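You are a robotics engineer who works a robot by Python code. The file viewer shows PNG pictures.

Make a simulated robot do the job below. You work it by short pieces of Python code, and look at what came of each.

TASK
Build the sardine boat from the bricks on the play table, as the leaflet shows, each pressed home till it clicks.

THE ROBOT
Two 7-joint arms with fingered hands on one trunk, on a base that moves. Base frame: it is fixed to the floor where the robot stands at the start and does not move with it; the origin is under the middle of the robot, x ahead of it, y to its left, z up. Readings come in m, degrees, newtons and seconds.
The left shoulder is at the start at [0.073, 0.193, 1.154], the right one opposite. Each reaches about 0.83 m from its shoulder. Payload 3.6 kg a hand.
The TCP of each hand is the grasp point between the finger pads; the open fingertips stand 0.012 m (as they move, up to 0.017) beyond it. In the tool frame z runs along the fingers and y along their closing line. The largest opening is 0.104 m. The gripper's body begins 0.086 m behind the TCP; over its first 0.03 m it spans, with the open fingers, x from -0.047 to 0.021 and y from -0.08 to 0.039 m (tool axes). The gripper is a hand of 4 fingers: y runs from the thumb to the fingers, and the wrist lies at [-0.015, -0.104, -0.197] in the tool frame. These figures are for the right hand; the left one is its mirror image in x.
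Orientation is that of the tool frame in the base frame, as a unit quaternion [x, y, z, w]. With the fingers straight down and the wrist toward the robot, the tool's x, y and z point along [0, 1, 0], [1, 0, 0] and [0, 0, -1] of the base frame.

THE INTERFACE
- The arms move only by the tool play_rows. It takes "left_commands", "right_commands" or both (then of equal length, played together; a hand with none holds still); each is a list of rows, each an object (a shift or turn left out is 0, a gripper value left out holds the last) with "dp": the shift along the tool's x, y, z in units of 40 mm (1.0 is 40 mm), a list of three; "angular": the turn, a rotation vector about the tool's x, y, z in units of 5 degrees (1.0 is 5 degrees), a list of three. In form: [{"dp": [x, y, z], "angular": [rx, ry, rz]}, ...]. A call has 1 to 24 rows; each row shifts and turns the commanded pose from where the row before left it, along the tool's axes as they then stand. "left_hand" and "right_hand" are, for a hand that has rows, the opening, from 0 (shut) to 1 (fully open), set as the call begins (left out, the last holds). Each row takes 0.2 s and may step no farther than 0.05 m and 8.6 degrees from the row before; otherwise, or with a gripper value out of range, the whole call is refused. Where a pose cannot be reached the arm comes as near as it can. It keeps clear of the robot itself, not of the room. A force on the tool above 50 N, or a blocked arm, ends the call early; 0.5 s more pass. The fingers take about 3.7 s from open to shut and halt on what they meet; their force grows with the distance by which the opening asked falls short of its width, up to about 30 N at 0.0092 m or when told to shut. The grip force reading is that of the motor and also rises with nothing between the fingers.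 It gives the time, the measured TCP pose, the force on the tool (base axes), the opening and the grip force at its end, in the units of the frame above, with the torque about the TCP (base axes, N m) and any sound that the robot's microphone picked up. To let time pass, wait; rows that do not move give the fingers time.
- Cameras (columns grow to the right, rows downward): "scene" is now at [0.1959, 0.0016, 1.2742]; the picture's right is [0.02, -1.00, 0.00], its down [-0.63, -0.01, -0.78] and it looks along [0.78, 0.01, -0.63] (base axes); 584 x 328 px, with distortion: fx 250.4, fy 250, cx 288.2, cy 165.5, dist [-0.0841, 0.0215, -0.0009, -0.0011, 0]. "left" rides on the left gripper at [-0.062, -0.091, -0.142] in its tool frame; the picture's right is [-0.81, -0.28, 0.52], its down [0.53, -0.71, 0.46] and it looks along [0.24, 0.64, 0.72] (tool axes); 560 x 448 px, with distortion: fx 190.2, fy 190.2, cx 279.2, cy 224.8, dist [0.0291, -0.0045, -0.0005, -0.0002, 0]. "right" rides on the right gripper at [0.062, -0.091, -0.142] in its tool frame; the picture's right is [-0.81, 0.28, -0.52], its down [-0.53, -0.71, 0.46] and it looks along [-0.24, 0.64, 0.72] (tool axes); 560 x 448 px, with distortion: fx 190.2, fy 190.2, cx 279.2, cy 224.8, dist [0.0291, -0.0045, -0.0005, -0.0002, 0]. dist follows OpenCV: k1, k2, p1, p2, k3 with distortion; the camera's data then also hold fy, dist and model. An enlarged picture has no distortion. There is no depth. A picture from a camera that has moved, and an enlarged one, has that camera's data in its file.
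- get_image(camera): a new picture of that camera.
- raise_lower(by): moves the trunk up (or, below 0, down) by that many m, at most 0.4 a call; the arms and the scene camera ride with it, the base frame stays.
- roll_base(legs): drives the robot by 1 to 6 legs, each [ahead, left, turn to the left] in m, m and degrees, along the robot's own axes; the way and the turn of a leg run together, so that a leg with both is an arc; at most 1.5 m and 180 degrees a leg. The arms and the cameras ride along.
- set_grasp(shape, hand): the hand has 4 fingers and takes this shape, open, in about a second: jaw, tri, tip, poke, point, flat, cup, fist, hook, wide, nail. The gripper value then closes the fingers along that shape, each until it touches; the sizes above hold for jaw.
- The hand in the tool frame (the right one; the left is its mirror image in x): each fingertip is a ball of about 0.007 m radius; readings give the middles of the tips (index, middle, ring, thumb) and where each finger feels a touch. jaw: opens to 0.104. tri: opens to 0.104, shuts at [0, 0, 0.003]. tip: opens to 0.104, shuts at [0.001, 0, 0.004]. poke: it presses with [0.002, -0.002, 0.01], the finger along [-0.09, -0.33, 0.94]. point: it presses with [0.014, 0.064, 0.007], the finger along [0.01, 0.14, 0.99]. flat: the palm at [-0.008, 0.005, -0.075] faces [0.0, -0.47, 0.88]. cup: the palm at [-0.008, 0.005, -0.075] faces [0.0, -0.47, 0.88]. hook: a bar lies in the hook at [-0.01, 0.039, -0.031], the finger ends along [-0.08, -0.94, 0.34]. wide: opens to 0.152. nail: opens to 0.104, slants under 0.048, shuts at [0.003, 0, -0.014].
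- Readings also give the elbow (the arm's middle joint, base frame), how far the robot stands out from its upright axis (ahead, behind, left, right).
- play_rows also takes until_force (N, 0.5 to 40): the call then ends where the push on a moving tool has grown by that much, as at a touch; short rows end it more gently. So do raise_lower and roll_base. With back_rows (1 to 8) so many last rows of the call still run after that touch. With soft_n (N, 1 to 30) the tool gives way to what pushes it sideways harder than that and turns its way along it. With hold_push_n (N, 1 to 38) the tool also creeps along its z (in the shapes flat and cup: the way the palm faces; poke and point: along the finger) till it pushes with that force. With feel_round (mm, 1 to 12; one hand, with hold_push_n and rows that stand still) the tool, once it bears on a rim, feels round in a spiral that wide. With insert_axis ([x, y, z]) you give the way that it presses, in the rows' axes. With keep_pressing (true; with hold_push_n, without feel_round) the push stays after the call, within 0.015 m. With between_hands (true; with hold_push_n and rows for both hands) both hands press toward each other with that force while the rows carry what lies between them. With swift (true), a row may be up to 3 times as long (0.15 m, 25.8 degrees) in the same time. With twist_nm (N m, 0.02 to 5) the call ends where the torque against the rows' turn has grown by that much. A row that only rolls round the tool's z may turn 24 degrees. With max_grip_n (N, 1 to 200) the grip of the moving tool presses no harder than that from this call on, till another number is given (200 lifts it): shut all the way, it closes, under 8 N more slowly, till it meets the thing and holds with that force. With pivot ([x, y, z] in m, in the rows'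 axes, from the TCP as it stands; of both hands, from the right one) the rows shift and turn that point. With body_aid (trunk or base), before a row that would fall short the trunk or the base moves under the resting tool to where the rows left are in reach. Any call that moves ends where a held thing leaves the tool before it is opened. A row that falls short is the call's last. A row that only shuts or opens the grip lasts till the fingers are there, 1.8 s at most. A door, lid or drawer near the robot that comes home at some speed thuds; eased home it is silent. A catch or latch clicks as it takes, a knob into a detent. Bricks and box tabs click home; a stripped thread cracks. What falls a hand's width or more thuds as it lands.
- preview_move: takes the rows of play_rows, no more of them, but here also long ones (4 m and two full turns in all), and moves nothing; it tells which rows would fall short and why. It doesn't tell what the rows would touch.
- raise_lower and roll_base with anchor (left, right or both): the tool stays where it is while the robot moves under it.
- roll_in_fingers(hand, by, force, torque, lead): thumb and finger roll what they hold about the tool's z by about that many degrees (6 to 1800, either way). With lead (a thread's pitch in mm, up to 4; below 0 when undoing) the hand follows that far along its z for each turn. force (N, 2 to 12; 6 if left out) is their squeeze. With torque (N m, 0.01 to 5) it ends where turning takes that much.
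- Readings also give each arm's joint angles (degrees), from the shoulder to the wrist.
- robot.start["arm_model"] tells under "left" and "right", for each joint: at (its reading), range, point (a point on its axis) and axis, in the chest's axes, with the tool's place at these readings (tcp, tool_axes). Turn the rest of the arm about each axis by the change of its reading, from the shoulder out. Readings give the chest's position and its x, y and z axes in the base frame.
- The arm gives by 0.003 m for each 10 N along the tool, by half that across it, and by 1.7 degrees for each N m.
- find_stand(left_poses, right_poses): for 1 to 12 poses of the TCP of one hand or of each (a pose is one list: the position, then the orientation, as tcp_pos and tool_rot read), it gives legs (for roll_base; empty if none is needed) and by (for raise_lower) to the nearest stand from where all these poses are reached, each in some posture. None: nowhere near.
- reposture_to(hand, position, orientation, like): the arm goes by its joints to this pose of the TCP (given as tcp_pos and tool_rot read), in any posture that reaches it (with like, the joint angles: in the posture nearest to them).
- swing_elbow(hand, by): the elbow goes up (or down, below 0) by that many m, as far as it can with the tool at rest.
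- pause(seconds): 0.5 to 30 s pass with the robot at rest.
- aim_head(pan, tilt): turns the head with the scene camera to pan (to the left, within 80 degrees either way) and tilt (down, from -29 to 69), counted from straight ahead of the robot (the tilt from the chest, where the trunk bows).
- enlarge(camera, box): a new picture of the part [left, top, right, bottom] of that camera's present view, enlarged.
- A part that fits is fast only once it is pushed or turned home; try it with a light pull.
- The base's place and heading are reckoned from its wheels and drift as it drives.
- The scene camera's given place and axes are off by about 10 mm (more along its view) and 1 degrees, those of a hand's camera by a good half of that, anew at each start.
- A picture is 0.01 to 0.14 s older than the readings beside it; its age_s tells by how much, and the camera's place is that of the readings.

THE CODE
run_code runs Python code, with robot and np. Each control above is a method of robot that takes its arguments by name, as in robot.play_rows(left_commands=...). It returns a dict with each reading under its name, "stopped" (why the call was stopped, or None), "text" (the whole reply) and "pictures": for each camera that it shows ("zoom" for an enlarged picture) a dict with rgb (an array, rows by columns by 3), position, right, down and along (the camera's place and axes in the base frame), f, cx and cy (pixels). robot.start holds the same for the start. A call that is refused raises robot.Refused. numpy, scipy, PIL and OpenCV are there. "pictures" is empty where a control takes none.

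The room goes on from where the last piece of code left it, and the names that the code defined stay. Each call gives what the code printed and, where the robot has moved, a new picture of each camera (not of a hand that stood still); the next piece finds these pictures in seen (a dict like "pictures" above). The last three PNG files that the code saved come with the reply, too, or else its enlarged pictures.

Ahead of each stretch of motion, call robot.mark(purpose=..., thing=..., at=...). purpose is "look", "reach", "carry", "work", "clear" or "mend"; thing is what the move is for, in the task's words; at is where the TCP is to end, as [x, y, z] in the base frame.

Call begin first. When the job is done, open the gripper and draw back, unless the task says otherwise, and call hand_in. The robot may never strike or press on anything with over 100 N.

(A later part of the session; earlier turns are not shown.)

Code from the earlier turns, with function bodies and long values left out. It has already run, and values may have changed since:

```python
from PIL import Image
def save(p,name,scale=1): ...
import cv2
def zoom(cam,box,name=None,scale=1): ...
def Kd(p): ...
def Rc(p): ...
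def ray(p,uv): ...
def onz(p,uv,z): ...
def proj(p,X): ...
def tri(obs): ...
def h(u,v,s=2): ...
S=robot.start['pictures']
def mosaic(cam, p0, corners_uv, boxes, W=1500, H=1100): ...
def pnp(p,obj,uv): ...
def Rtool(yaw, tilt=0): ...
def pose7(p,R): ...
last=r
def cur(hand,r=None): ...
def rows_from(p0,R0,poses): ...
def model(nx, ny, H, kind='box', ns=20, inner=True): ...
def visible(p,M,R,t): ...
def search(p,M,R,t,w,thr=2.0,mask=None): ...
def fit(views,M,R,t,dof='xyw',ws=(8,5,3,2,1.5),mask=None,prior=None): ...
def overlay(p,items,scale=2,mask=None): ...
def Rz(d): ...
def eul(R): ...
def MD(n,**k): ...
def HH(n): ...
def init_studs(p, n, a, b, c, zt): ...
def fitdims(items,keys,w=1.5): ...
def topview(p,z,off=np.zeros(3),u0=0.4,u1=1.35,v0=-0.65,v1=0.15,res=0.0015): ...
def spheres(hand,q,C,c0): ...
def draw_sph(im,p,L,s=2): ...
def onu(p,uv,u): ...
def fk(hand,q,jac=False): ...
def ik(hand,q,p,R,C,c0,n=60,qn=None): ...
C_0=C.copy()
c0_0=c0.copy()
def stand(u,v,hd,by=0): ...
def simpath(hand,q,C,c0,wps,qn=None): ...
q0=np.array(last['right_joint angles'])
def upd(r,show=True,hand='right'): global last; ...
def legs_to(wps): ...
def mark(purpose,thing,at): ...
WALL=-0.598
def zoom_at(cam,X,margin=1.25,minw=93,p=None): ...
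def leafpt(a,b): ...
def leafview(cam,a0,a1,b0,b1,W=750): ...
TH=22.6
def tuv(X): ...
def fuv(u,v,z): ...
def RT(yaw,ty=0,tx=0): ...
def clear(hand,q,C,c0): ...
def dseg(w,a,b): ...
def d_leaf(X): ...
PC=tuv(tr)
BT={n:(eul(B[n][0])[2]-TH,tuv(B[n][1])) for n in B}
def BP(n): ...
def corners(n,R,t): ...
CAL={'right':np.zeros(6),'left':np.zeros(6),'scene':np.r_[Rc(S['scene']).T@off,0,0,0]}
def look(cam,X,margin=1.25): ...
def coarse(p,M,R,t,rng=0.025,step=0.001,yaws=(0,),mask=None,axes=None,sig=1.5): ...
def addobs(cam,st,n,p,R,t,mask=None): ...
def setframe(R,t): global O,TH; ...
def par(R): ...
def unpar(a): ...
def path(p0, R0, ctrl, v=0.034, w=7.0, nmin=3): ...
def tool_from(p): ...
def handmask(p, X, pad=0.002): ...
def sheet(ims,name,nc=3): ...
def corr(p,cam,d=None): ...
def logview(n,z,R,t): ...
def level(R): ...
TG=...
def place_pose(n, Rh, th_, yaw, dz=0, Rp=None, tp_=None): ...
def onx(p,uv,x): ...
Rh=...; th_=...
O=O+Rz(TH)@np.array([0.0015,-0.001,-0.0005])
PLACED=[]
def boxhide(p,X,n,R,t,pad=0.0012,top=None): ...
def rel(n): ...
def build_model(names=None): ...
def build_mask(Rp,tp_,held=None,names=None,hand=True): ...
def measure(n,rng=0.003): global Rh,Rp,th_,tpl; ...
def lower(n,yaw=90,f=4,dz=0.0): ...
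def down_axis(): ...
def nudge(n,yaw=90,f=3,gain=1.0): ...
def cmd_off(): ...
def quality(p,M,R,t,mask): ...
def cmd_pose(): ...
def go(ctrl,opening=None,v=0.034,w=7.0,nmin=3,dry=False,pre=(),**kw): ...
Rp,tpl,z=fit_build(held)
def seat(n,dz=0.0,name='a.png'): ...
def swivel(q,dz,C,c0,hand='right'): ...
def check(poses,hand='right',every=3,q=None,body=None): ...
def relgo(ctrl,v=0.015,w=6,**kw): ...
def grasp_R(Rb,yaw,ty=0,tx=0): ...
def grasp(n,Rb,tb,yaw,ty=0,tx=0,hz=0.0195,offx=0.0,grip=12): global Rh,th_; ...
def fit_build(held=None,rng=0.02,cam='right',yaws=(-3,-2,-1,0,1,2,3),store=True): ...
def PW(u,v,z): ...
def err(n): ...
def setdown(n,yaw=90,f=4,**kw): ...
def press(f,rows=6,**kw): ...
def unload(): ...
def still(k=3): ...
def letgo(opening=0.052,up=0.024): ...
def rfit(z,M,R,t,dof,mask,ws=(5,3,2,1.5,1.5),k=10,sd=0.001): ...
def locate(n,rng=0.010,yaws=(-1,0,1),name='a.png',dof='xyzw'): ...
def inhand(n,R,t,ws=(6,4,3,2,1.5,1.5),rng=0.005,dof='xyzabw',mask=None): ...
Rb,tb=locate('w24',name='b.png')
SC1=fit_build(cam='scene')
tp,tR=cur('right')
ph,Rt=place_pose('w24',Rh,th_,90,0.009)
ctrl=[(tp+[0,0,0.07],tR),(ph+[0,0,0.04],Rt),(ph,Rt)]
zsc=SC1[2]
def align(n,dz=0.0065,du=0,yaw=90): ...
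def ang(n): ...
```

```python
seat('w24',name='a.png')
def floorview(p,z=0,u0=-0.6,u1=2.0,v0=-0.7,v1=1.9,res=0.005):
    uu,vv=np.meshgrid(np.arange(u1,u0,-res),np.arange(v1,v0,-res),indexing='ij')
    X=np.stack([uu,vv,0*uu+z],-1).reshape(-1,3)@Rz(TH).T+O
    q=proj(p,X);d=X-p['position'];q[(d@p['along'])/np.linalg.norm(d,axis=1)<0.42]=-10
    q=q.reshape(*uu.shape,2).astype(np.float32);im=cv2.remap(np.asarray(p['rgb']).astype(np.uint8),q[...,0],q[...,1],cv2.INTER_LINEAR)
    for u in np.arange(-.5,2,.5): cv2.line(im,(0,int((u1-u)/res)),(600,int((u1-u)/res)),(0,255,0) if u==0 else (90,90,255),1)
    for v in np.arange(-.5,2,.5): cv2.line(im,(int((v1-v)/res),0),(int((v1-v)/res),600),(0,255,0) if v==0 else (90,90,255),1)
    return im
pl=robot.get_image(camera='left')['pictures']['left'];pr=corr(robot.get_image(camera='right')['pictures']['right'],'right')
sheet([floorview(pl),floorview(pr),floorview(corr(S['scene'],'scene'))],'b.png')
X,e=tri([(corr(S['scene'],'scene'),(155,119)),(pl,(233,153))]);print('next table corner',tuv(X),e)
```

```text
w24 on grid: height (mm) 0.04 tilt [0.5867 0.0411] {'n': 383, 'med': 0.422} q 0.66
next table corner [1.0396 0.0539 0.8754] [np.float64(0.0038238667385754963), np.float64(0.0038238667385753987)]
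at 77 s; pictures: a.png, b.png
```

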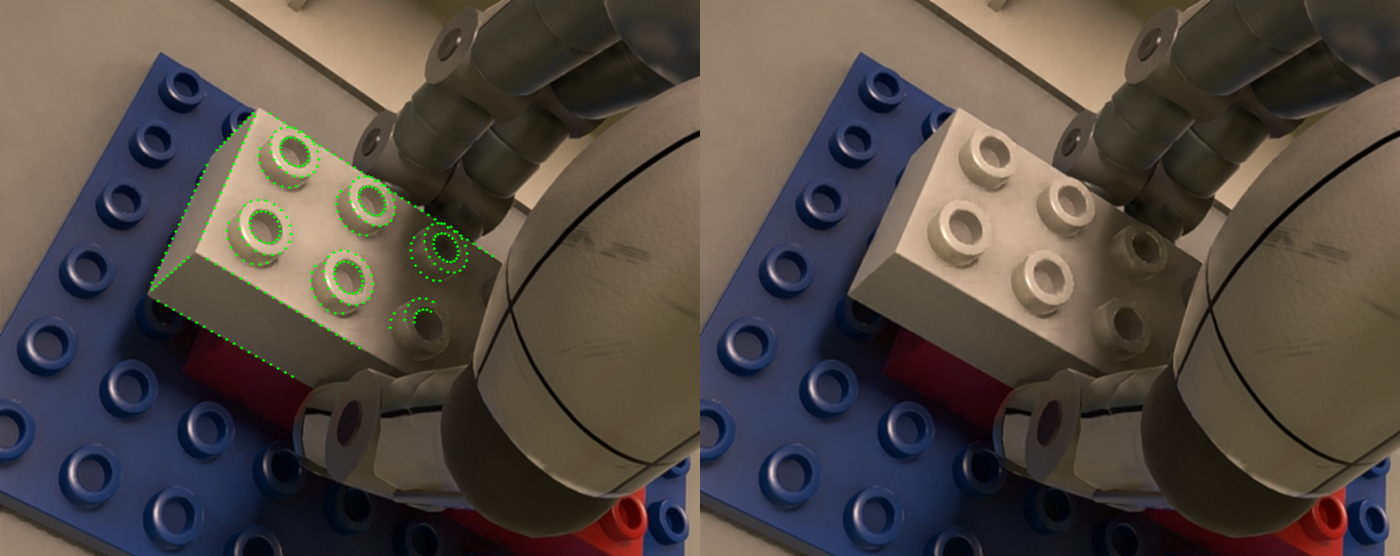

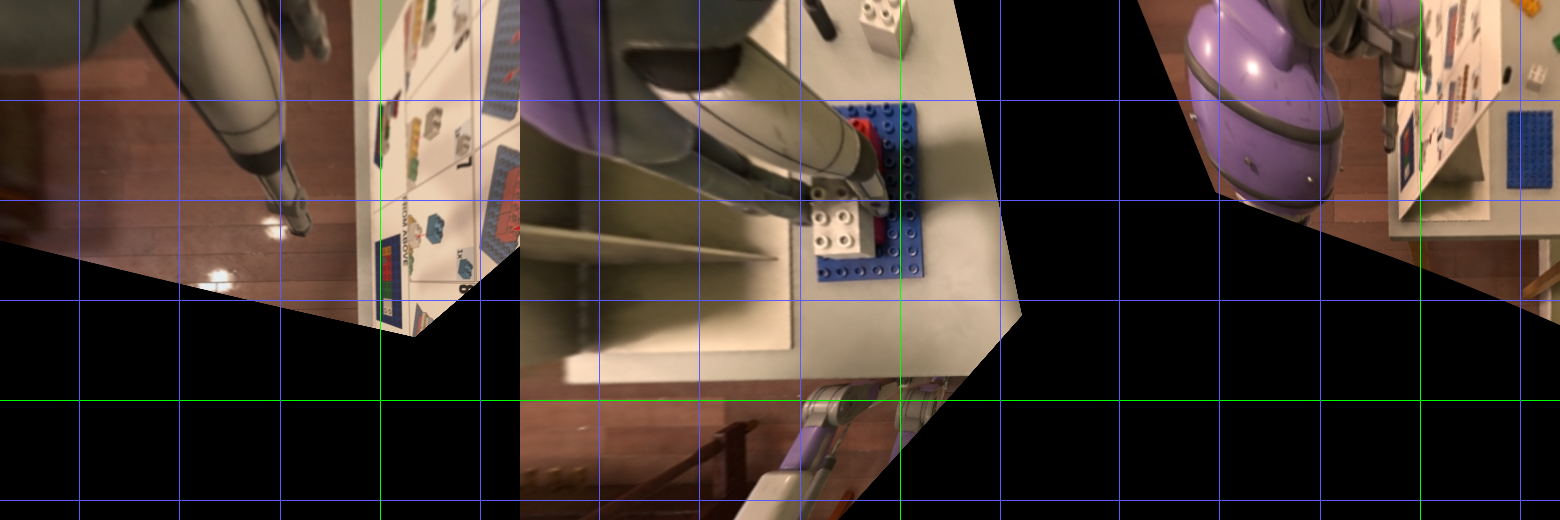

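```python
PLACED.append('w24')
X,e=tri([(corr(seen['scene'],'scene'),(103,93)),(pl,(233,151))]);print('next table corner',tuv(X),e)
def body_now():
    x,y,hd=last['robot x, y, heading'];b=tuv([x,y,0]);return b[0],b[1],hd-TH
def stand(u,v,hd,by=0):
    R=Rz(hd+TH);p=fuv(u,v,0);p[2]=0;return R@C_0,p+R@(c0_0+[-0.2*by,0,by])
def relpose(st,x,y,z,yaw,ty=0,tx=0):
    p=fuv(st[0],st[1],0)+Rz(st[2]+TH)@[x,y,0];p[2]=z;return p,RT(st[2]+yaw,ty,tx)
def legs_to(wps,st=None):
    u0,v0,hd=st or body_now();L=[]
    for u,v,a in wps:
        d=Rz(-hd)@[u-u0,v-v0,0];t=np.radians(a-hd)
        A=np.eye(2) if abs(t)<1e-4 else np.array([[np.sin(t),np.cos(t)-1],[1-np.cos(t),np.sin(t)]])/t
        w=np.linalg.solve(A,d[:2]);L.append([float(w[0]),float(w[1]),float(np.degrees(t))]);u0,v0,hd=u,v,a
    return L
_sph0=spheres
def spheres(hand,q,C,c0):
    L=_sph0(hand,q,C,c0);p,R,_=fk(hand,q);p=C@p+c0;R=C@R;o=0.06 if hand=='left' else 0.035
    return L+[(p+R@[0,s*o,-0.008],0.022,'tips') for s in (-1,1)]
def simdrive(st,L,qr,ql,n=5):
    u0,v0,hd=st
    for a,l,tn in L:
        for s in np.linspace(0,1,n+1)[1:]:
            t=np.radians(tn*s);A=np.eye(2) if abs(t)<1e-4 else np.array([[np.sin(t),np.cos(t)-1],[1-np.cos(t),np.sin(t)]])/t
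            d=Rz(hd)[:2,:2]@A@[a*s,l*s];b=(u0+d[0],v0+d[1],hd+tn*s);bd=stand(*b)
            print(np.round(b,2),'R',clear('right',qr,*bd),'| L',clear('left',ql,*bd).split('leaf')[1],'Ltcp',tuv(bd[0]@fk('left',ql)[0]+bd[1])[:2].round(2),'table %.2f'%np.hypot(max(0.47-b[0],0),max(b[1]-0.025,0)))
        u0,v0,hd=b
st=body_now();print(st)
tp,tR=cur('right');TRV=(0.42,-0.19,0.87,15)
qr=check(path(tp,tR,[(tp+[0,0,.06],tR),relpose(st,*TRV)]),every=5)
wps=[(0.2,0.45,-42),(0.74,0.46,-38)];L=legs_to(wps);print(L)
simdrive(st,L,qr,last['left_joint angles'])
R,t=BP('w24b');Rg=grasp_R(R,-95,-6);pg=t+[0,0,0.05]+0.008*Rg[:,0]
q2=check(path(*relpose(wps[-1],*TRV),[(pg+Rz(TH)@[0.02,0.03,0.07],Rg),(pg,Rg),(pg-[0,0,.034],Rg)]),q=qr,body=stand(*wps[-1]),every=2)
```

```text
next table corner [1.083  0.0577 0.8526] [np.float64(0.006404154590415193), np.float64(0.006404154590415432)]
(np.float64(0.17849410051670564), np.float64(-0.12276412848558267), np.float64(-3.1285924630552095))
4 [ 0.612 -0.287  0.821] [ 47.  35. -19. 112.  65. -84. -35.] err 0.0000 elbow [ 0.334 -0.496  0.92 ] wall 0.044 elbow leaf 0.079 tips
9 [ 0.597 -0.316  0.857] [ 38.  37. -10. 130.  47. -86.  -0.] err 0.0000 elbow [ 0.294 -0.504  0.913] wall 0.036 elbow leaf 0.127 tips
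13 [ 0.587 -0.335  0.874] [ 36.  34.  -8. 138.  33. -95.  19.] err 0.0000 elbow [ 0.286 -0.494  0.904] wall 0.046 elbow leaf 0.115 cam
[[-0.20380761346467133, 0.547612876129292, -38.87140753694479], [0.40731883575660344, 0.35483780912381624, 4.0]]
[  0.15  -0.01 -10.9 ] R wall 0.148 elbow leaf 0.070 cam | L  0.133 tips Ltcp [0.7  0.07] table 0.32
[  0.14   0.11 -18.68] R wall 0.260 elbow leaf 0.038 palm | L  0.161 tips Ltcp [0.7  0.11] table 0.34
[  0.14   0.22 -26.45] R wall 0.379 elbow leaf 0.016 knuckle | L  0.190 tips Ltcp [0.7  0.16] table 0.38
[  0.16   0.34 -34.23] R wall 0.492 knuckle leaf 0.043 tips | L  0.219 tips Ltcp [0.7 0.2] table 0.44
[  0.2    0.45 -42.  ] R wall 0.571 knuckle leaf 0.100 tips | L  0.248 tips Ltcp [0.72 0.24] table 0.50
[  0.31   0.45 -41.2 ] R wall 0.573 knuckle leaf 0.069 tips | L  0.253 tips Ltcp [0.83 0.24] table 0.45
[  0.42   0.45 -40.4 ] R wall 0.576 knuckle leaf 0.072 tips | L  0.266 tips Ltcp [0.94 0.25] table 0.43
[  0.52   0.45 -39.6 ] R wall 0.581 knuckle leaf 0.077 tips | L  0.313 tips Ltcp [1.05 0.26] table 0.43
[  0.63   0.45 -38.8 ] R wall 0.588 knuckle leaf 0.083 tips | L  0.387 tips Ltcp [1.16 0.27] table 0.43
[  0.74   0.46 -38.  ] R wall 0.596 knuckle leaf 0.106 tips | L  0.454 cam Ltcp [1.27 0.28] table 0.44
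1 [0.961 0.039 0.871] [ 37.  32. -10. 137.  26. -97.  24.] err 0.0000 elbow [0.63  0.096 0.9  ] wall 0.584 knuckle leaf 0.094 tips
3 [0.972 0.018 0.865] [  40.   29.  -14.  133.   14. -102.   32.] err 0.0000 elbow [0.656 0.101 0.893] wall 0.561 knuckle leaf 0.077 tips
5 [ 0.982 -0.004  0.857] [  44.   25.  -17.  127.    4. -106.   39.] err 0.0000 elbow [0.684 0.104 0.89 ] wall 0.538 knuckle leaf 0.064 tips
7 [ 0.992 -0.027  0.848] [  49.   21.  -19.  119.   -5. -109.   46.] err 0.0000 elbow [0.714 0.107 0.891] wall 0.515 knuckle leaf 0.052 knuckle
9 [ 1.002 -0.05   0.836] [  53.   17.  -20.  109.  -12. -111.   53.] err 0.0000 elbow [0.744 0.109 0.896] wall 0.491 tips leaf 0.044 knuckle
11 [ 1.005 -0.08   0.808] [  56.   14.  -18.   96.  -17. -109.   61.] err 0.0000 elbow [0.765 0.11  0.9  ] wall 0.461 tips leaf 0.040 knuckle
13 [ 0.996 -0.094  0.753] [ 52.  15. -18.  89. -16. -99.  64.] err 0.0000 elbow [0.749 0.117 0.892] wall 0.448 tips leaf 0.033 palm
14 [ 0.995 -0.094  0.74 ] [ 52.  15. -18.  88. -17. -97.  65.] err 0.0000 elbow [0.748 0.12  0.89 ] wall 0.447 tips leaf 0.035 palm
at 77 s; pictures: none, as the robot has not moved
```

```python
def d_leaf_v(P):
    u,w=P[...,0],P[...,1:]
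    def ds(a,b):
        a=np.array(a);b=np.array(b);s=np.clip((w-a)@(b-a)/((b-a)@(b-a)),0,1);return np.linalg.norm(w-a-s[...,None]*(b-a),axis=-1)
    d=np.hypot(ds([0,.724],[-.158,.987]),np.maximum(np.maximum(0.503-u,u-0.928),0))
    for ur in (.59,.846): d=np.minimum(d,np.hypot(u-ur,ds([-.184,.724],[-.13,.94])))
    return d
def drive_states(st,wps,n=14):
    o=[];u0,v0,hd=st
    for a,l,tn in legs_to(wps,st):
        for s in np.linspace(0,1,n+1):
            t=np.radians(tn*s);A=np.eye(2) if abs(t)<1e-4 else np.array([[np.sin(t),np.cos(t)-1],[1-np.cos(t),np.sin(t)]])/t
            c,s_=np.cos(np.radians(hd)),np.sin(np.radians(hd));d=np.array([[c,-s_],[s_,c]])@A@[a*s,l*s];o.append((u0+d[0],v0+d[1],hd+tn*s))
        u0,v0,hd=o[-1]
    return np.array(o)
def drive_clear(st,wps,Ls):
    Pq=np.array([c for c,_,_ in Ls]);rr=np.array([r_ for _,r_,_ in Ls]);Bs=drive_states(st,wps);c,s=np.cos(np.radians(Bs[:,2:])),np.sin(np.radians(Bs[:,2:]))
    P=np.stack([Bs[:,:1]+c*Pq[:,0]-s*Pq[:,1],Bs[:,1:2]+s*Pq[:,0]+c*Pq[:,1],0*c+Pq[:,2]],-1)
    return np.array([(d_leaf_v(P)-rr).min(),(P[...,1]-WALL-rr).min(),(np.hypot(np.maximum(P[...,0]+.09,0),np.maximum(.68-P[...,1],0))-rr).min()])
hips=[(np.array([-.15,y,.8]),.115,'hip') for y in (-.1,0,.1)]
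Ll=spheres('left',last['left_joint angles'],C_0,c0_0)+hips
out=[]
for trv in [(0.42,-0.19,0.87,15),(0.41,-0.21,0.87,0),(0.39,-0.21,0.85,0),(0.385,-0.25,0.87,-25),(0.37,-0.25,0.85,-30),(0.38,-0.15,0.87,40)]:
    q,e=ik('right',q0,*relpose(st,*trv),*stand(*st));Ls=spheres('right',q,C_0,c0_0)+Ll;best=(-9,)
    for u in (.12,.15,.18,.21,.25):
        for v in (.38,.42,.46,.5):
            for a in (-30,-38,-46,-54):
                c=drive_clear(st,[(u,v,a),(0.75,0.48,-40)],Ls);sc_=min(c[0],c[2]-0.03)
                if sc_>best[0]: best=(sc_,(u,v,a),c)
    print(trv,np.round(q),round(e,4),best)
```

```text
(0.42, -0.19, 0.87, 15) [  34.   19.    0.  138.   26. -103.    5.] 0.0 (np.float64(0.05139642605518868), (0.25, 0.5, -54), array([0.0514, 0.1162, 0.0924]))
(0.41, -0.21, 0.87, 0) [  31.   17.    1.  142.   15. -106.   14.] 0.0 (np.float64(0.06178309472051028), (0.25, 0.5, -54), array([0.0618, 0.126 , 0.0924]))
(0.39, -0.21, 0.85, 0) [  24.   17.    1.  144.   14. -101.   13.] 0.0008 (np.float64(0.06237912150202869), (0.25, 0.5, -54), array([0.0636, 0.1282, 0.0924]))
(0.385, -0.25, 0.87, -25) [  30.   13.    2.  144.   -3. -113.   24.] 0.0092 (np.float64(0.05017535792490211), (0.18, 0.46, -38), array([0.0502, 0.1505, 0.0833]))
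(0.37, -0.25, 0.85, -30) [  25.   10.    1.  144.  -10. -110.   27.] 0.012 (np.float64(0.0460056499909221), (0.18, 0.46, -38), array([0.046 , 0.1503, 0.0833]))
(0.38, -0.15, 0.87, 40) [  32.   22.   -1.  141.   42. -102.   -9.] 0.0 (np.float64(0.06358586521014234), (0.12, 0.38, -54), array([0.0636, 0.1047, 0.1012]))
at 77 s; pictures: none, as the robot has not moved
```

```python
mark('clear','white 2x4 brick',cur('right')[0]+[0,0,0.04])
r=unload();r=letgo(up=0.036)
TRV=(0.41,-0.21,0.87,0);WPS=[(0.25,0.5,-54),(0.79,0.49,-50)]
tp,tR=cur('right')
mark('reach','second white 2x4 brick',BP('w24b')[1]+[0,0,0.017])
r=go([(tp+[0,0,.04],tR),relpose(body_now(),*TRV)])
fit_build(cam='scene');Rp,tpl,z=fit_build();seat('w24',name=None);seat('r24',name=None);seat('r22',name=None)
for n in ('w22','green'):
    R,t=locate(n,name=None);BT[n]=(eul(R)[2]-TH,tuv(t))
def now_spheres(): return spheres('right',last['right_joint angles'],C_0,c0_0)+spheres('left',last['left_joint angles'],C_0,c0_0)+hips
c=drive_clear(body_now(),WPS,now_spheres());print(c)
Image.fromarray(overlay(z,[],1.5)).save('a.png')
if c.min()>0.035:
    r=upd(robot.roll_base(legs=legs_to(WPS)));print(body_now())
```

```text
t 77.9 stop None uvz [ 0.6237 -0.2633  0.7563] yaw 92.1 F [0.0, 0.0, 5.1] T [0.04, 0.05, -0.03] open 0.0212 grip 27.3
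  q [54.7, 28.9, -28.5, 92.0, 71.5, -86.9, -65.9] elbow [ 0.373  -0.4675  0.9185] wall 0.074 elbow leaf 0.041 tips
   {'right_touch': [[0.0088, 0.0129, 0.0042], [-0.0078, 0.0127, 0.0036], None, [-0.0003, -0.0198, 0.003]], "right joints allow a turn about the tool's z of": [170.0, -140.0]}
t 81.0 stop None uvz [ 0.6242 -0.2656  0.7883] yaw 92.1 F [0.2, -0.7, -0.8] T [0.0, -0.02, -0.02] open 0.0519 grip 0.1
  q [56.5, 30.0, -27.4, 95.9, 73.2, -90.2, -61.9] elbow [ 0.3798 -0.4699  0.9245] wall 0.067 elbow leaf 0.049 tips
   {"right joints allow a turn about the tool's z of": [180.0, -140.0]}
t 84.4 stop None uvz [ 0.5764 -0.3539  0.8744] yaw -2.9 F [-0.5, 0.3, 0.2] T [0.06, 0.0, 0.01] open 0.0519 grip 0.0
  q [33.1, 31.8, -6.8, 141.5, 22.5, -100.7, 29.2] elbow [ 0.2739 -0.4853  0.897 ] wall 0.056 elbow leaf 0.109 cam
   {"right joints allow a turn about the tool's z of": [20.0, -240.0]}
plate moved [-0.0005 -0.0002 -0.0004] [-0.3521 -0.202   0.1432] {'n': 3423, 'med': 0.251} q 0.70 (next best 0.53)
plate moved [ 0.0017 -0.0005  0.0007] [-0.057  0.094 -0.672] {'n': 3321, 'med': 0.256} q 0.67 (next best 0.53)
w24 on grid: height (mm) 0.27 tilt [ 0.1871 -0.5163] {'n': 523, 'med': 0.5} q 0.56
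r24 on grid: height (mm) 0.26 tilt [ 0.1589 -1.0531] {'n': 278, 'med': 0.479} q 0.63
Traceback (most recent call last):
  File "code56", line 8, in <module>
    fit_build(cam='scene');Rp,tpl,z=fit_build();seat('w24',name=None);seat('r24',name=None);seat('r22',name=None)
                                                                                            ~~~~^^^^^^^^^^^^^^^^^
  File "code40", line 7, in seat
    print(n,'on grid: height (mm) %.2f'%(1000*(Rp.T@(t-tpl)-TG[n])[2]),'tilt',e[:2],i,'q %.2f'%quality(z,MD(n),R,t,mk))
                                                                                               ~~~~~~~^^^^^^^^^^^^^^^^
  File "code37", line 5, in quality
    e=((proj(p,m[:,:3]@R.T+t)-q)*n).sum(1);return float((g*np.exp(-e**2/0.8)).sum()/max(1,v.sum()))
        ~~~~^^^^^^^^^^^^^^^^^
  File "code3", line 24, in proj
    return uv.reshape(-1,2)
           ^^^^^^^^^^
AttributeError: 'NoneType' object has no attribute 'reshape'
at 84 s; pictures: scene, right, 380_zoom.png, 382_zoom.png, 384_zoom.png
```

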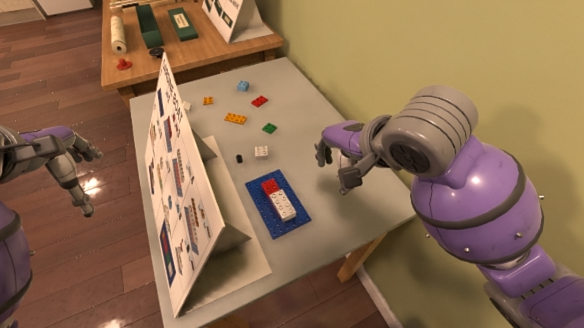

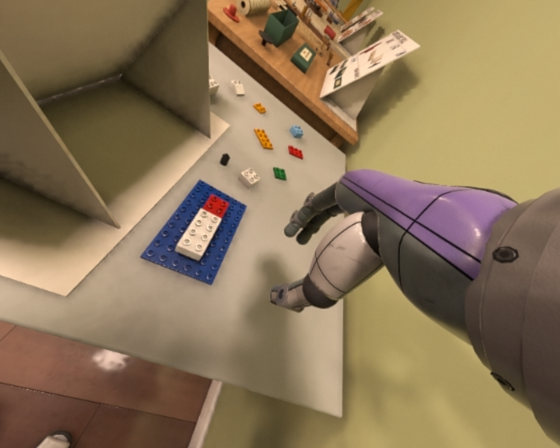

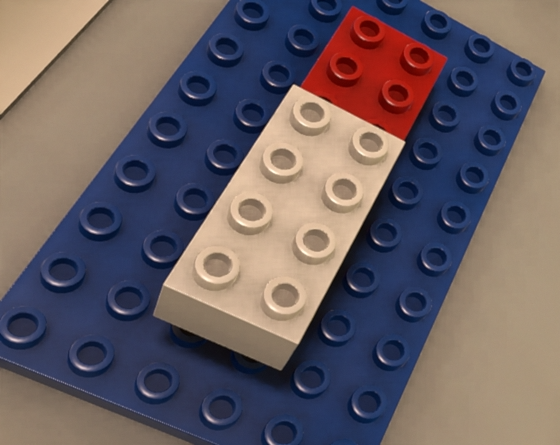

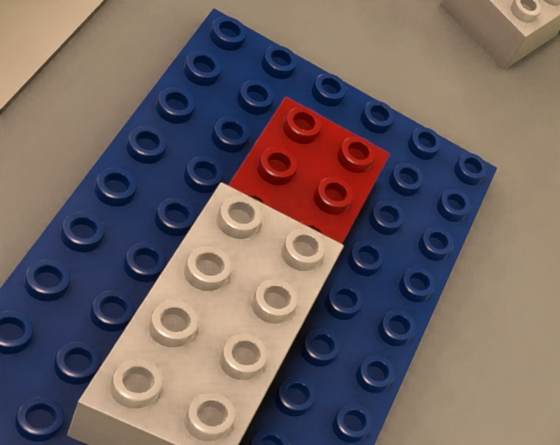

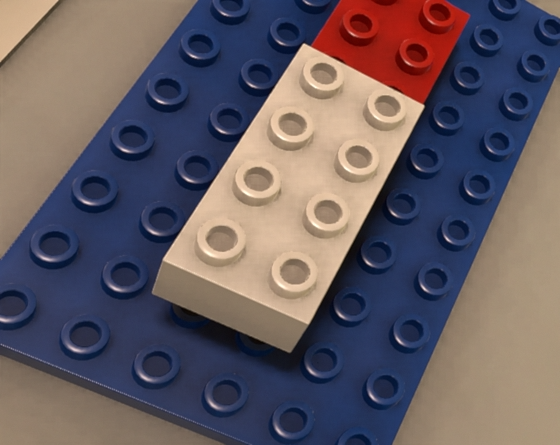

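```python
for n in ('w22','green','or24','or22','blue','red23','slope'):
    R,t=locate(n,name=None,dof='xyw');BT[n]=(eul(R)[2]-TH,tuv(t))
def now_spheres(): return spheres('right',last['right_joint angles'],C_0,c0_0)+spheres('left',last['left_joint angles'],C_0,c0_0)+hips
c=drive_clear(body_now(),WPS,now_spheres());print(c)
if c.min()>0.035:
    r=upd(robot.roll_base(legs=legs_to(WPS)));print(body_now())
    z=look('scene',np.vstack([corners(n,*BP(n)) for n in ('w24b','slope','or22')]),1.4)
    Image.fromarray(overlay(z,[(MD(n),*BP(n)) for n in ('w24b','slope','or22')],1.5)).save('a.png')
```

```text
w22 [ 0.795  -0.289   0.7235] diff [ 0.0022 -0.0005 -0.0005] yaw 70.47 {'n': 331, 'med': 0.25, 'q': 0.74}
green [ 0.8803 -0.3481  0.7224] diff [ 0.003  -0.0013 -0.0016] yaw 118.69 {'n': 310, 'med': 0.253, 'q': 0.8}
or24 [ 0.966  -0.2717  0.722 ] diff [ 0.0042 -0.0018 -0.002 ] yaw 45.60 {'n': 556, 'med': 0.252, 'q': 0.74}
or22 [ 1.0866 -0.2174  0.7235] diff [ 0.0007 -0.003  -0.0005] yaw 76.18 {'n': 296, 'med': 0.263, 'q': 0.7}
blue [ 1.0975 -0.3453  0.7254] diff [-0.0041 -0.0021  0.0014] yaw 48.06 {'n': 331, 'med': 0.266, 'q': 0.71}
red23 [ 1.0044 -0.3673  0.7255] diff [-0.0031 -0.0012  0.0015] yaw 112.63 {'n': 422, 'med': 0.49, 'q': 0.65}
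slope [ 1.0776 -0.1439  0.726 ] diff [-0.0044 -0.0046  0.002 ] yaw 67.55 {'n': 220, 'med': 0.276, 'q': 0.61}
[0.0651 0.0578 0.0924]
t 93.8 stop None uvz [0.8775 0.0288 0.8755] yaw -50.1 F [0.2, 0.5, -0.8] T [-0.01, 0.02, 0.03] open 0.0519 grip 0.0
  q [33.2, 31.9, -6.8, 141.6, 22.6, -100.9, 29.0] elbow [0.5747 0.161  0.8953] wall 0.571 knuckle leaf 0.063 tips
   {'cut short': 'leg 1'}
(np.float64(0.7746288040922714), np.float64(0.4827287824496918), np.float64(-50.328592463055216))
at 94 s; pictures: scene, right, left, a.png
```

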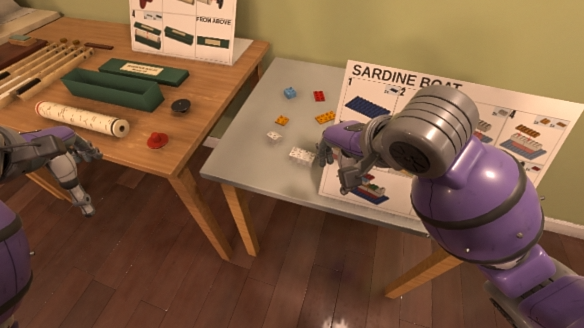

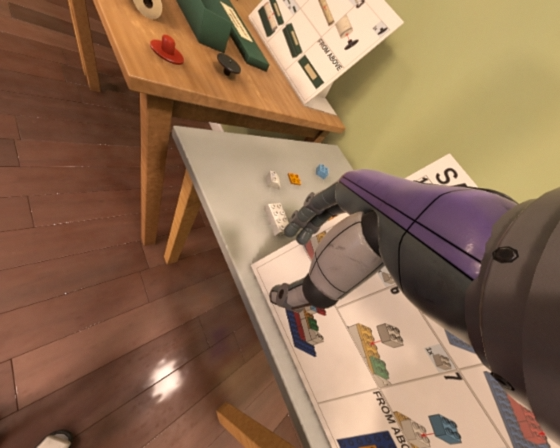

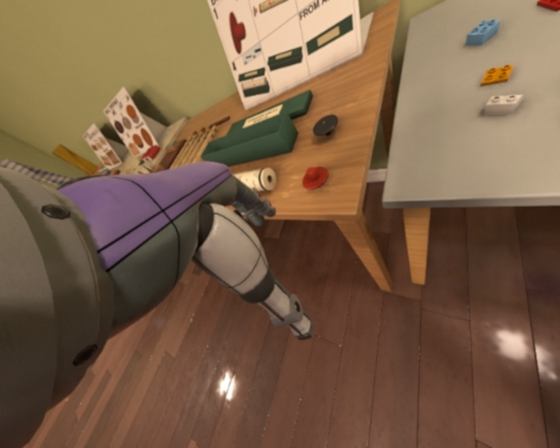

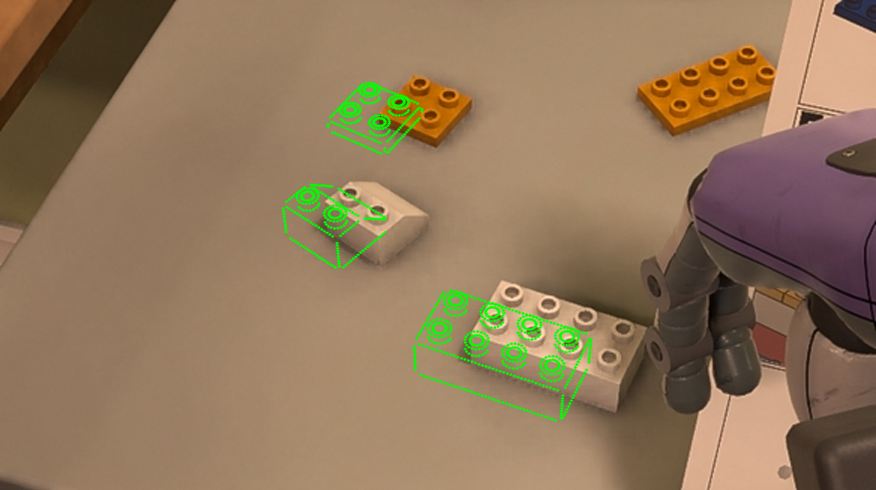

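```python
print([l for l in last['text'].split('\n') if 'leg' in l or 'cut' in l or 'bump' in l])
def reloc(names,rng=0.04):
    global TH,O
    A=[];Bq=[];ims=[]
    for n in names:
        R,t=BP(n);z=look('right',np.vstack([corners(n,R,t+[a,b,0]) for a in(-rng,rng) for b in(-rng,rng)]),0.9)
        R,t,s=coarse(z,MD(n),R,t,rng=rng,step=0.0012,yaws=(-2,0,2),mask=handmask)
        R,t,i=rfit(z,MD(n),R,t,'xyw',handmask,k=4);print(n,tuv(t)-BT[n][1],eul(R)[2]-TH-BT[n][0],i)
        ims.append(overlay(z,[(MD(n),R,t)],0.7));A.append(BT[n][1][:2]);Bq.append(t[:2])
    A=np.array(A);Bq=np.array(Bq);a=A-A.mean(0);b=Bq-Bq.mean(0)
    TH=np.degrees(np.arctan2((a[:,0]*b[:,1]-a[:,1]*b[:,0]).sum(),(a*b).sum()));O=np.r_[Bq.mean(0)-Rz(TH)[:2,:2]@A.mean(0),O[2]]
    print('TH',TH,'O',O,'res',np.abs(A@Rz(TH)[:2,:2].T+O[:2]-Bq).max(),body_now());sheet(ims,'a.png',4)
for n in BT:
    if n!='plate': BT[n][1][2]=0.7237
BT['blue'][1][:2]=[1.102,-0.345];BT['slope'][1][:2]=[1.083,-0.142];BT['red23'][1][:2]=[1.008,-0.367];BT['or24'][1][:2]=[0.963,-0.271];BT['green'][1][:2]=[0.879,-0.348]
print(TH,O);reloc(['w24b','slope','or22','blue'])
R,t=BP('w24b');Rg=grasp_R(R,-95,-6);pg=t+[0,0,0.05]+0.008*Rg[:,0]
ctrl=[(pg+Rz(TH)@[0.02,0.05,0.07],Rg),(pg,Rg)]
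go(ctrl+[(pg-[0,0,.034],Rg)],dry=True)
p=corr(robot.get_image(camera='right')['pictures']['right'],'right');print('leaflet foot',tuv(onz(p,[(251,264)],fuv(*PC)[2])))
```

```text
['cut short: leg 1']
22.72859246305521 [-0.0101  0.0077 -0.0045]
w24b [-0.0172 -0.013   0.0009] -0.5801238009557821 {'n': 451, 'med': 0.254, 'q': 0.74}
slope [-0.0206 -0.0089  0.0041] -0.5775111977227851 {'n': 229, 'med': 0.273, 'q': 0.63}
or22 [-0.0176 -0.0133  0.    ] -0.10759745587319003 {'n': 298, 'med': 0.252, 'q': 0.72}
blue [-0.0187 -0.0124  0.0014] -0.4876260975627673 {'n': 333, 'med': 0.25, 'q': 0.76}
TH 22.79810756525068 O [-0.0223 -0.0117 -0.0045] res 0.0030109621823060095 (np.float64(0.7940122675837171), np.float64(0.4949394158602597), np.float64(-50.39810756525068))
2 [0.934 0.013 0.863] [  43.   25.  -18.  131.    6. -106.   38.] err 0.0000 elbow [0.657 0.163 0.888] wall 0.554 knuckle leaf 0.041 tips
5 [ 0.985 -0.031  0.841] [  54.   15.  -25.  110.  -10. -109.   50.] err 0.0000 elbow [0.738 0.153 0.895] wall 0.510 tips leaf 0.037 knuckle
8 [ 0.998 -0.086  0.777] [ 59.  11. -24.  87. -15. -98.  59.] err 0.0000 elbow [0.766 0.149 0.904] wall 0.455 tips leaf 0.034 palm
10 [ 0.995 -0.094  0.739] [ 57.  11. -24.  81. -15. -91.  61.] err 0.0000 elbow [0.762 0.153 0.9  ] wall 0.447 tips leaf 0.035 palm
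11 every row is in reach
leaflet foot [[ 0.9255 -0.0023  0.724 ]]
at 94 s; pictures: scene, a.png
```

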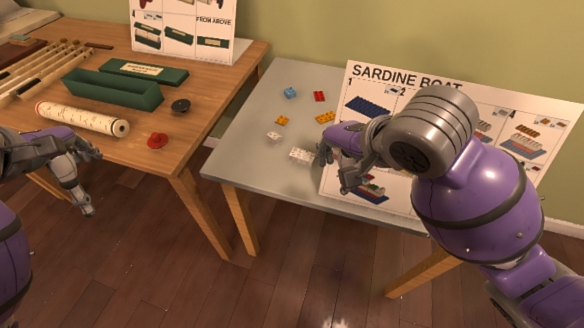

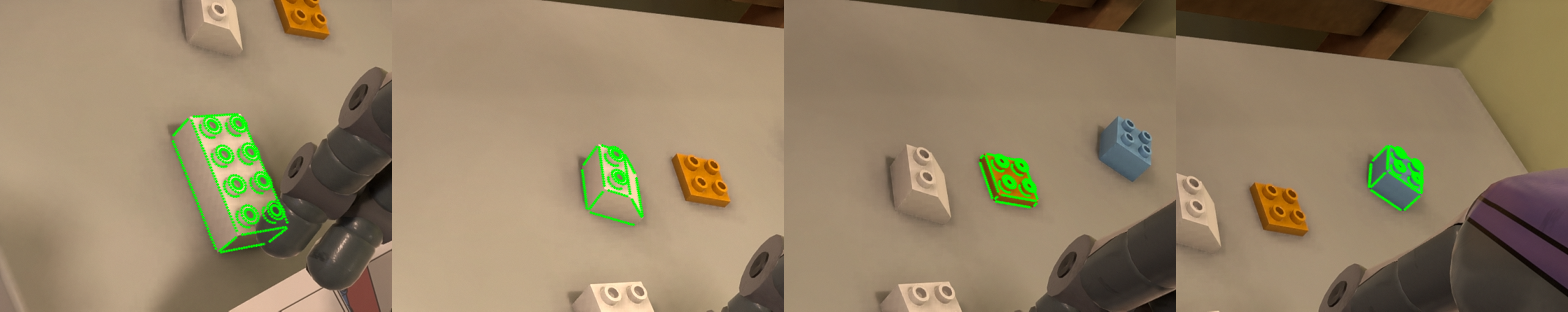

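```python
r=go([(pg+Rz(TH)@[0.025,0.09,0.085],Rg),(pg,Rg)],v=0.03)
if not r['stopped']:
    R,t=locate('slope',name='c.png');BT['slope']=(eul(R)[2]-TH,tuv(t))
    Rb,tb=locate('w24b',name='b.png')
    grasp('w24b',Rb,tb,-95,ty=-4,hz=0.0175,offx=0.008)
```

```text
t 96.4 stop None uvz [ 0.9955 -0.0934  0.7714] yaw -95.1 F [0.5, 0.0, 0.6] T [-0.02, -0.01, 0.01] open 0.0519 grip 0.0
  q [59.0, 11.6, -24.2, 85.6, -14.1, -96.9, 58.6] elbow [0.7643 0.1451 0.9038] wall 0.447 tips leaf 0.033 palm
   {"right joints allow a turn about the tool's z of": [70.0, -140.0]}
slope [ 1.0833 -0.141   0.7233] diff [ 0.0003  0.001  -0.0004] yaw 67.36 {'n': 217, 'med': 0.424, 'q': 0.49}
w24b [ 0.9889 -0.0937  0.7225] diff [ 0.0015 -0.0004 -0.0012] yaw -6.04 {'n': 387, 'med': 0.36, 'q': 0.61}
t 97.6 stop None uvz [ 0.9966 -0.0949  0.7403] yaw -96.2 F [-1.0, 0.7, -0.4] T [0.01, 0.03, 0.02] open 0.0519 grip 0.0
  q [58.2, 13.4, -27.1, 81.9, -11.7, -91.8, 64.6] elbow [0.7546 0.144  0.9028] wall 0.445 tips leaf 0.034 palm
   {"right joints allow a turn about the tool's z of": [70.0, -140.0]}
w24b in hand [-0.0063 -0.0006  0.0184] world tilt/yaw [ 0.      0.     -6.1441] {'n': 311, 'med': 0.446, 'q': 0.55}
left to go [ 0.0004  0.0009 -0.0004]
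t 99.5 stop None uvz [ 0.9963 -0.0949  0.7403] yaw -96.2 F [0.3, -0.8, -0.8] T [-0.05, 0.01, -0.04] open 0.0262 grip 12.2
  q [58.2, 13.4, -27.0, 82.0, -11.7, -91.8, 64.5] elbow [0.7546 0.144  0.9028] wall 0.445 tips leaf 0.034 palm
   {'left_mean force': [-0.02, -0.24, 0.26], 'right_mean force': [0.09, -0.17, 0.02], 'right_touch': [[0.0076, 0.0137, 0.004], [-0.0082, 0.0148, 0.0045], None, [0.0002, -0.0171, 0.0024]], "right joints allow a turn about the tool's z of": [70.0, -140.0]}
[[0.0083, 0.0186, 0.0035], [-0.0095, 0.0188, 0.0037], [-0.0249, -0.0073, -0.0614], [0.0006, -0.0232, 0.0033]]
w24b in hand [-0.0066 -0.0018  0.0175] world tilt/yaw [-0.6736  0.6527 -5.0899] {'n': 241, 'med': 0.322, 'q': 0.61}
at 100 s; pictures: scene, right, c.png, b.png, a.png
```

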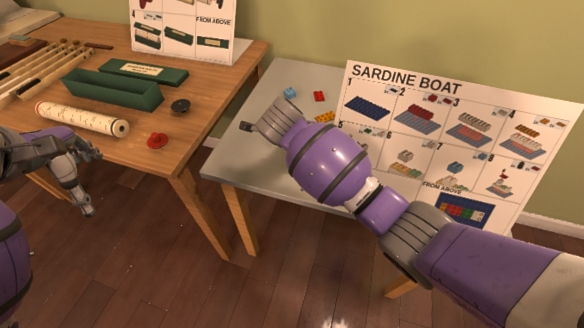

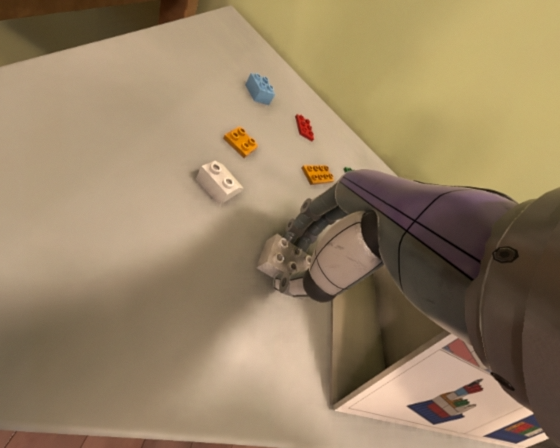

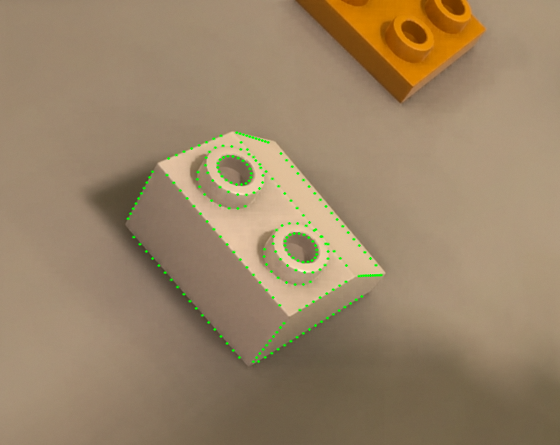

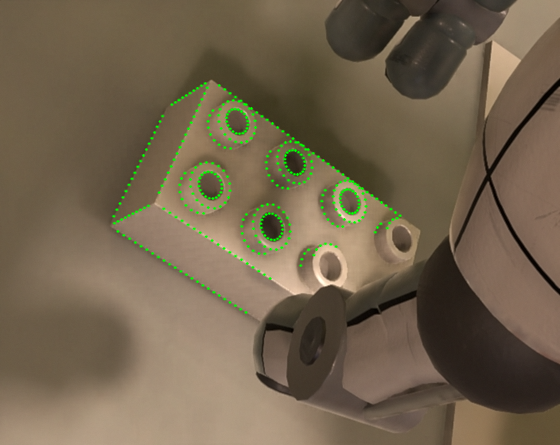

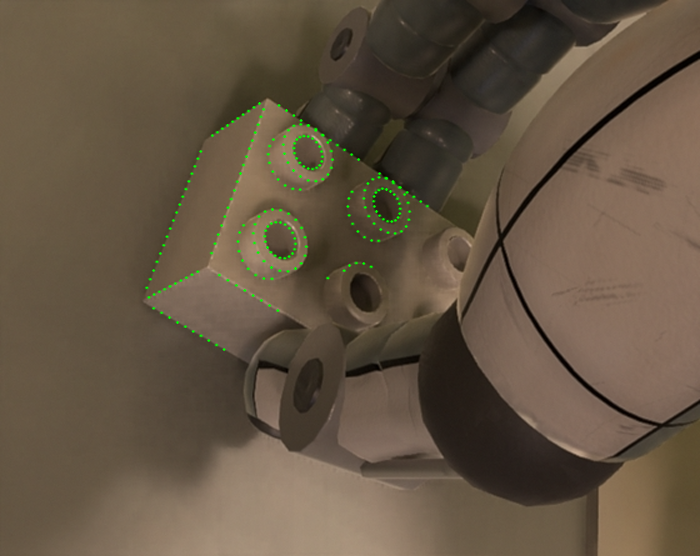

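```python
HELD=[(th_+Rh@[s*0.018,0,0.01],0.024) for s in(-1,1)]
_sph1=spheres
def spheres(hand,q,C,c0):
    L=_sph1(hand,q,C,c0)
    if hand=='right' and HELD:
        p,R,_=fk(hand,q);L+=[(C@(p+R@c)+c0,r_,'brick') for c,r_ in HELD]
    return L
tp,tR=cur('right');TRV=(0.405,-0.21,0.87,2)
ctrl=[(tp+Rz(TH)@[0.008,0,0.06],tR),(fuv(1.0,0.03,0.86),RT(-75,-3)),relpose(body_now(),*TRV)]
check(path(tp,tR,ctrl),every=2)
mark('carry','second white 2x4 brick',place_pose('w24b',Rh,th_,90)[0])
r=go(ctrl,v=0.03)
WPB=[(0.24,0.5,-54),(0.18,-0.10,-5)]
c=drive_clear(body_now(),WPB,now_spheres());print(c)
if c.min()>0.04 and not r['stopped']:
    r=upd(robot.roll_base(legs=legs_to(WPB)));print(body_now())
```

```text
1 [ 1.001 -0.088  0.778] [ 59.  14. -27.  88. -11. -98.  62.] err 0.0000 elbow [0.756 0.139 0.908] wall 0.453 tips leaf 0.034 palm
3 [ 1.003 -0.045  0.824] [  57.   15.  -28.  103.   -9. -106.   56.] err 0.0000 elbow [0.746 0.142 0.903] wall 0.496 tips leaf 0.026 brick
5 [0.987 0.007 0.85 ] [  52.   19.  -29.  119.   -4. -110.   50.] err 0.0000 elbow [0.715 0.149 0.894] wall 0.548 knuckle leaf 0.047 brick
7 [0.946 0.034 0.864] [  45.   27.  -23.  133.    7. -108.   43.] err 0.0000 elbow [0.657 0.152 0.893] wall 0.575 knuckle leaf 0.064 tips
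9 [0.901 0.047 0.873] [  35.   36.  -12.  142.   22. -100.   35.] err 0.0000 elbow [0.589 0.159 0.907] wall 0.588 knuckle leaf 0.076 tips
10 [0.89  0.049 0.874] [ 32.  38.  -9. 143.  26. -98.  33.] err 0.0000 elbow [0.572 0.162 0.913] wall 0.590 knuckle leaf 0.078 brick
t 102.2 stop None uvz [0.8894 0.0483 0.8763] yaw -48.0 F [0.1, -0.7, 0.3] T [-0.02, 0.03, -0.01] open 0.026 grip 11.7
  q [32.3, 38.0, -8.3, 143.3, 26.6, -98.0, 33.1] elbow [0.5735 0.1619 0.9097] wall 0.590 knuckle leaf 0.078 brick
   {'right_touch': [[0.0091, 0.014, 0.0035], [-0.0086, 0.0151, 0.0043], None, [0.0003, -0.0166, 0.0033]], "right joints allow a turn about the tool's z of": [20.0, -240.0]}
[0.0753 0.0507 0.0842]
t 111.7 stop None uvz [ 0.5898 -0.3147  0.8771] yaw -0.0 F [-0.1, -0.6, -0.5] T [-0.01, 0.01, -0.04] open 0.0243 grip 11.8
  q [32.3, 38.0, -8.3, 143.4, 26.6, -98.2, 33.3] elbow [ 0.2923 -0.4761  0.9123] wall 0.063 elbow leaf 0.075 cam
   {'right_touch': [[0.0097, 0.0136, 0.004], [-0.0089, 0.0148, 0.0043], None, [0.0006, -0.0176, 0.0031]]}
(np.float64(0.19360872477702679), np.float64(-0.08881868111585478), np.float64(-2.2981075652506817))
at 112 s; pictures: scene, right, left
```

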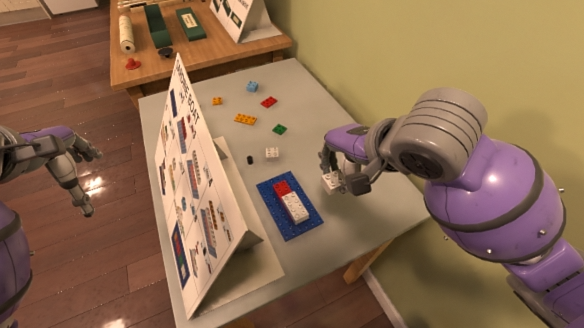

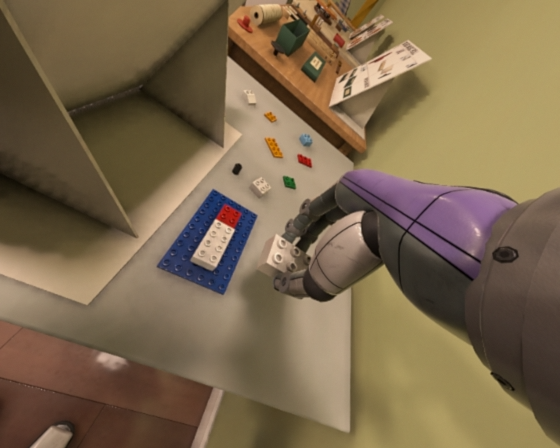

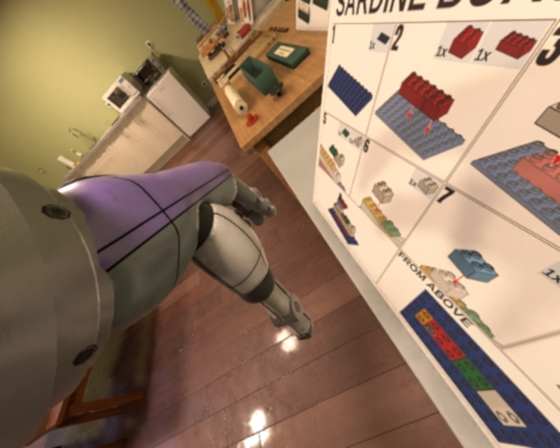

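```python
def reloc_plate(held=None):
    global TH,O
    R,t,z=fit_build(held,rng=0.036,store=False)
    TH=eul(R)[2]-BT['plate'][0];O=np.r_[(t-Rz(TH)@BT['plate'][1])[:2],O[2]];print('TH',TH,'O',O,body_now())
reloc_plate();locate('w22',name=None);locate('or22',name=None,dof='xyw')
p=corr(robot.get_image(camera='right')['pictures']['right'],'right');print('leaflet base',tuv(onz(p,[(87,303),(241,134)],fuv(*PC)[2])))
tp,tR=cur('right');Rh,th_,z=inhand('w24b',tR@Rh,tp+tR@th_)
ph,Rt=place_pose('w24b',Rh,th_,90,0.010);ph=ph+BP('plate')[0]@[0.006,0,0]
ctrl=[(ph+[0,0,0.06],Rt),(ph,Rt)]
go(ctrl,dry=True)
```

```text
plate moved [0.0061 0.0179 0.0012] [-0.0806  0.0296  0.9813] {'n': 3339, 'med': 0.259} q 0.67 (next best 0.55)
TH 23.779378256532787 O [-0.0234 -0.0049 -0.0045] (np.float64(0.19031448359223138), np.float64(-0.09883497702052675), np.float64(-3.2793782565327874))
w22 [ 0.7939 -0.2888  0.7255] diff [-0.0011  0.0002  0.0018] yaw 70.48 {'n': 325, 'med': 0.244, 'q': 0.74}
or22 [ 1.0891 -0.2172  0.7237] diff [0.0026 0.0003 0.    ] yaw 76.36 {'n': 307, 'med': 0.277, 'q': 0.74}
leaflet base [[ 0.5071 -0.1897  0.724 ]
 [ 0.9287 -0.1872  0.724 ]]
w24b in hand [-0.0066 -0.0019  0.0179] world tilt/yaw [-0.0492 -3.0057 90.825 ] {'n': 244, 'med': 0.262, 'q': 0.67}
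2 [ 0.599 -0.32   0.869] [ 35.  41.  -9. 138.  37. -90.  21.] err 0.0000 elbow [ 0.295 -0.5    0.922] wall 0.040 elbow leaf 0.100 cam
5 [ 0.621 -0.304  0.857] [ 40.  43. -13. 128.  50. -81.   1.] err 0.0000 elbow [ 0.316 -0.508  0.934] wall 0.032 elbow leaf 0.118 brick
8 [ 0.643 -0.289  0.842] [ 49.  42. -20. 117.  63. -79. -23.] err 0.0000 elbow [ 0.349 -0.503  0.942] wall 0.037 elbow leaf 0.105 tips
11 [ 0.665 -0.273  0.82 ] [ 57.  37. -27. 102.  73. -82. -48.] err 0.0000 elbow [ 0.388 -0.485  0.945] wall 0.055 elbow leaf 0.092 tips
14 [ 0.679 -0.263  0.776] [ 62.  32. -32.  88.  76. -83. -67.] err 0.0000 elbow [ 0.412 -0.461  0.942] wall 0.079 elbow leaf 0.083 tips
15 every row is in reach
at 112 s; pictures: scene, 442_zoom.png, 444_zoom.png, 447_zoom.png
```

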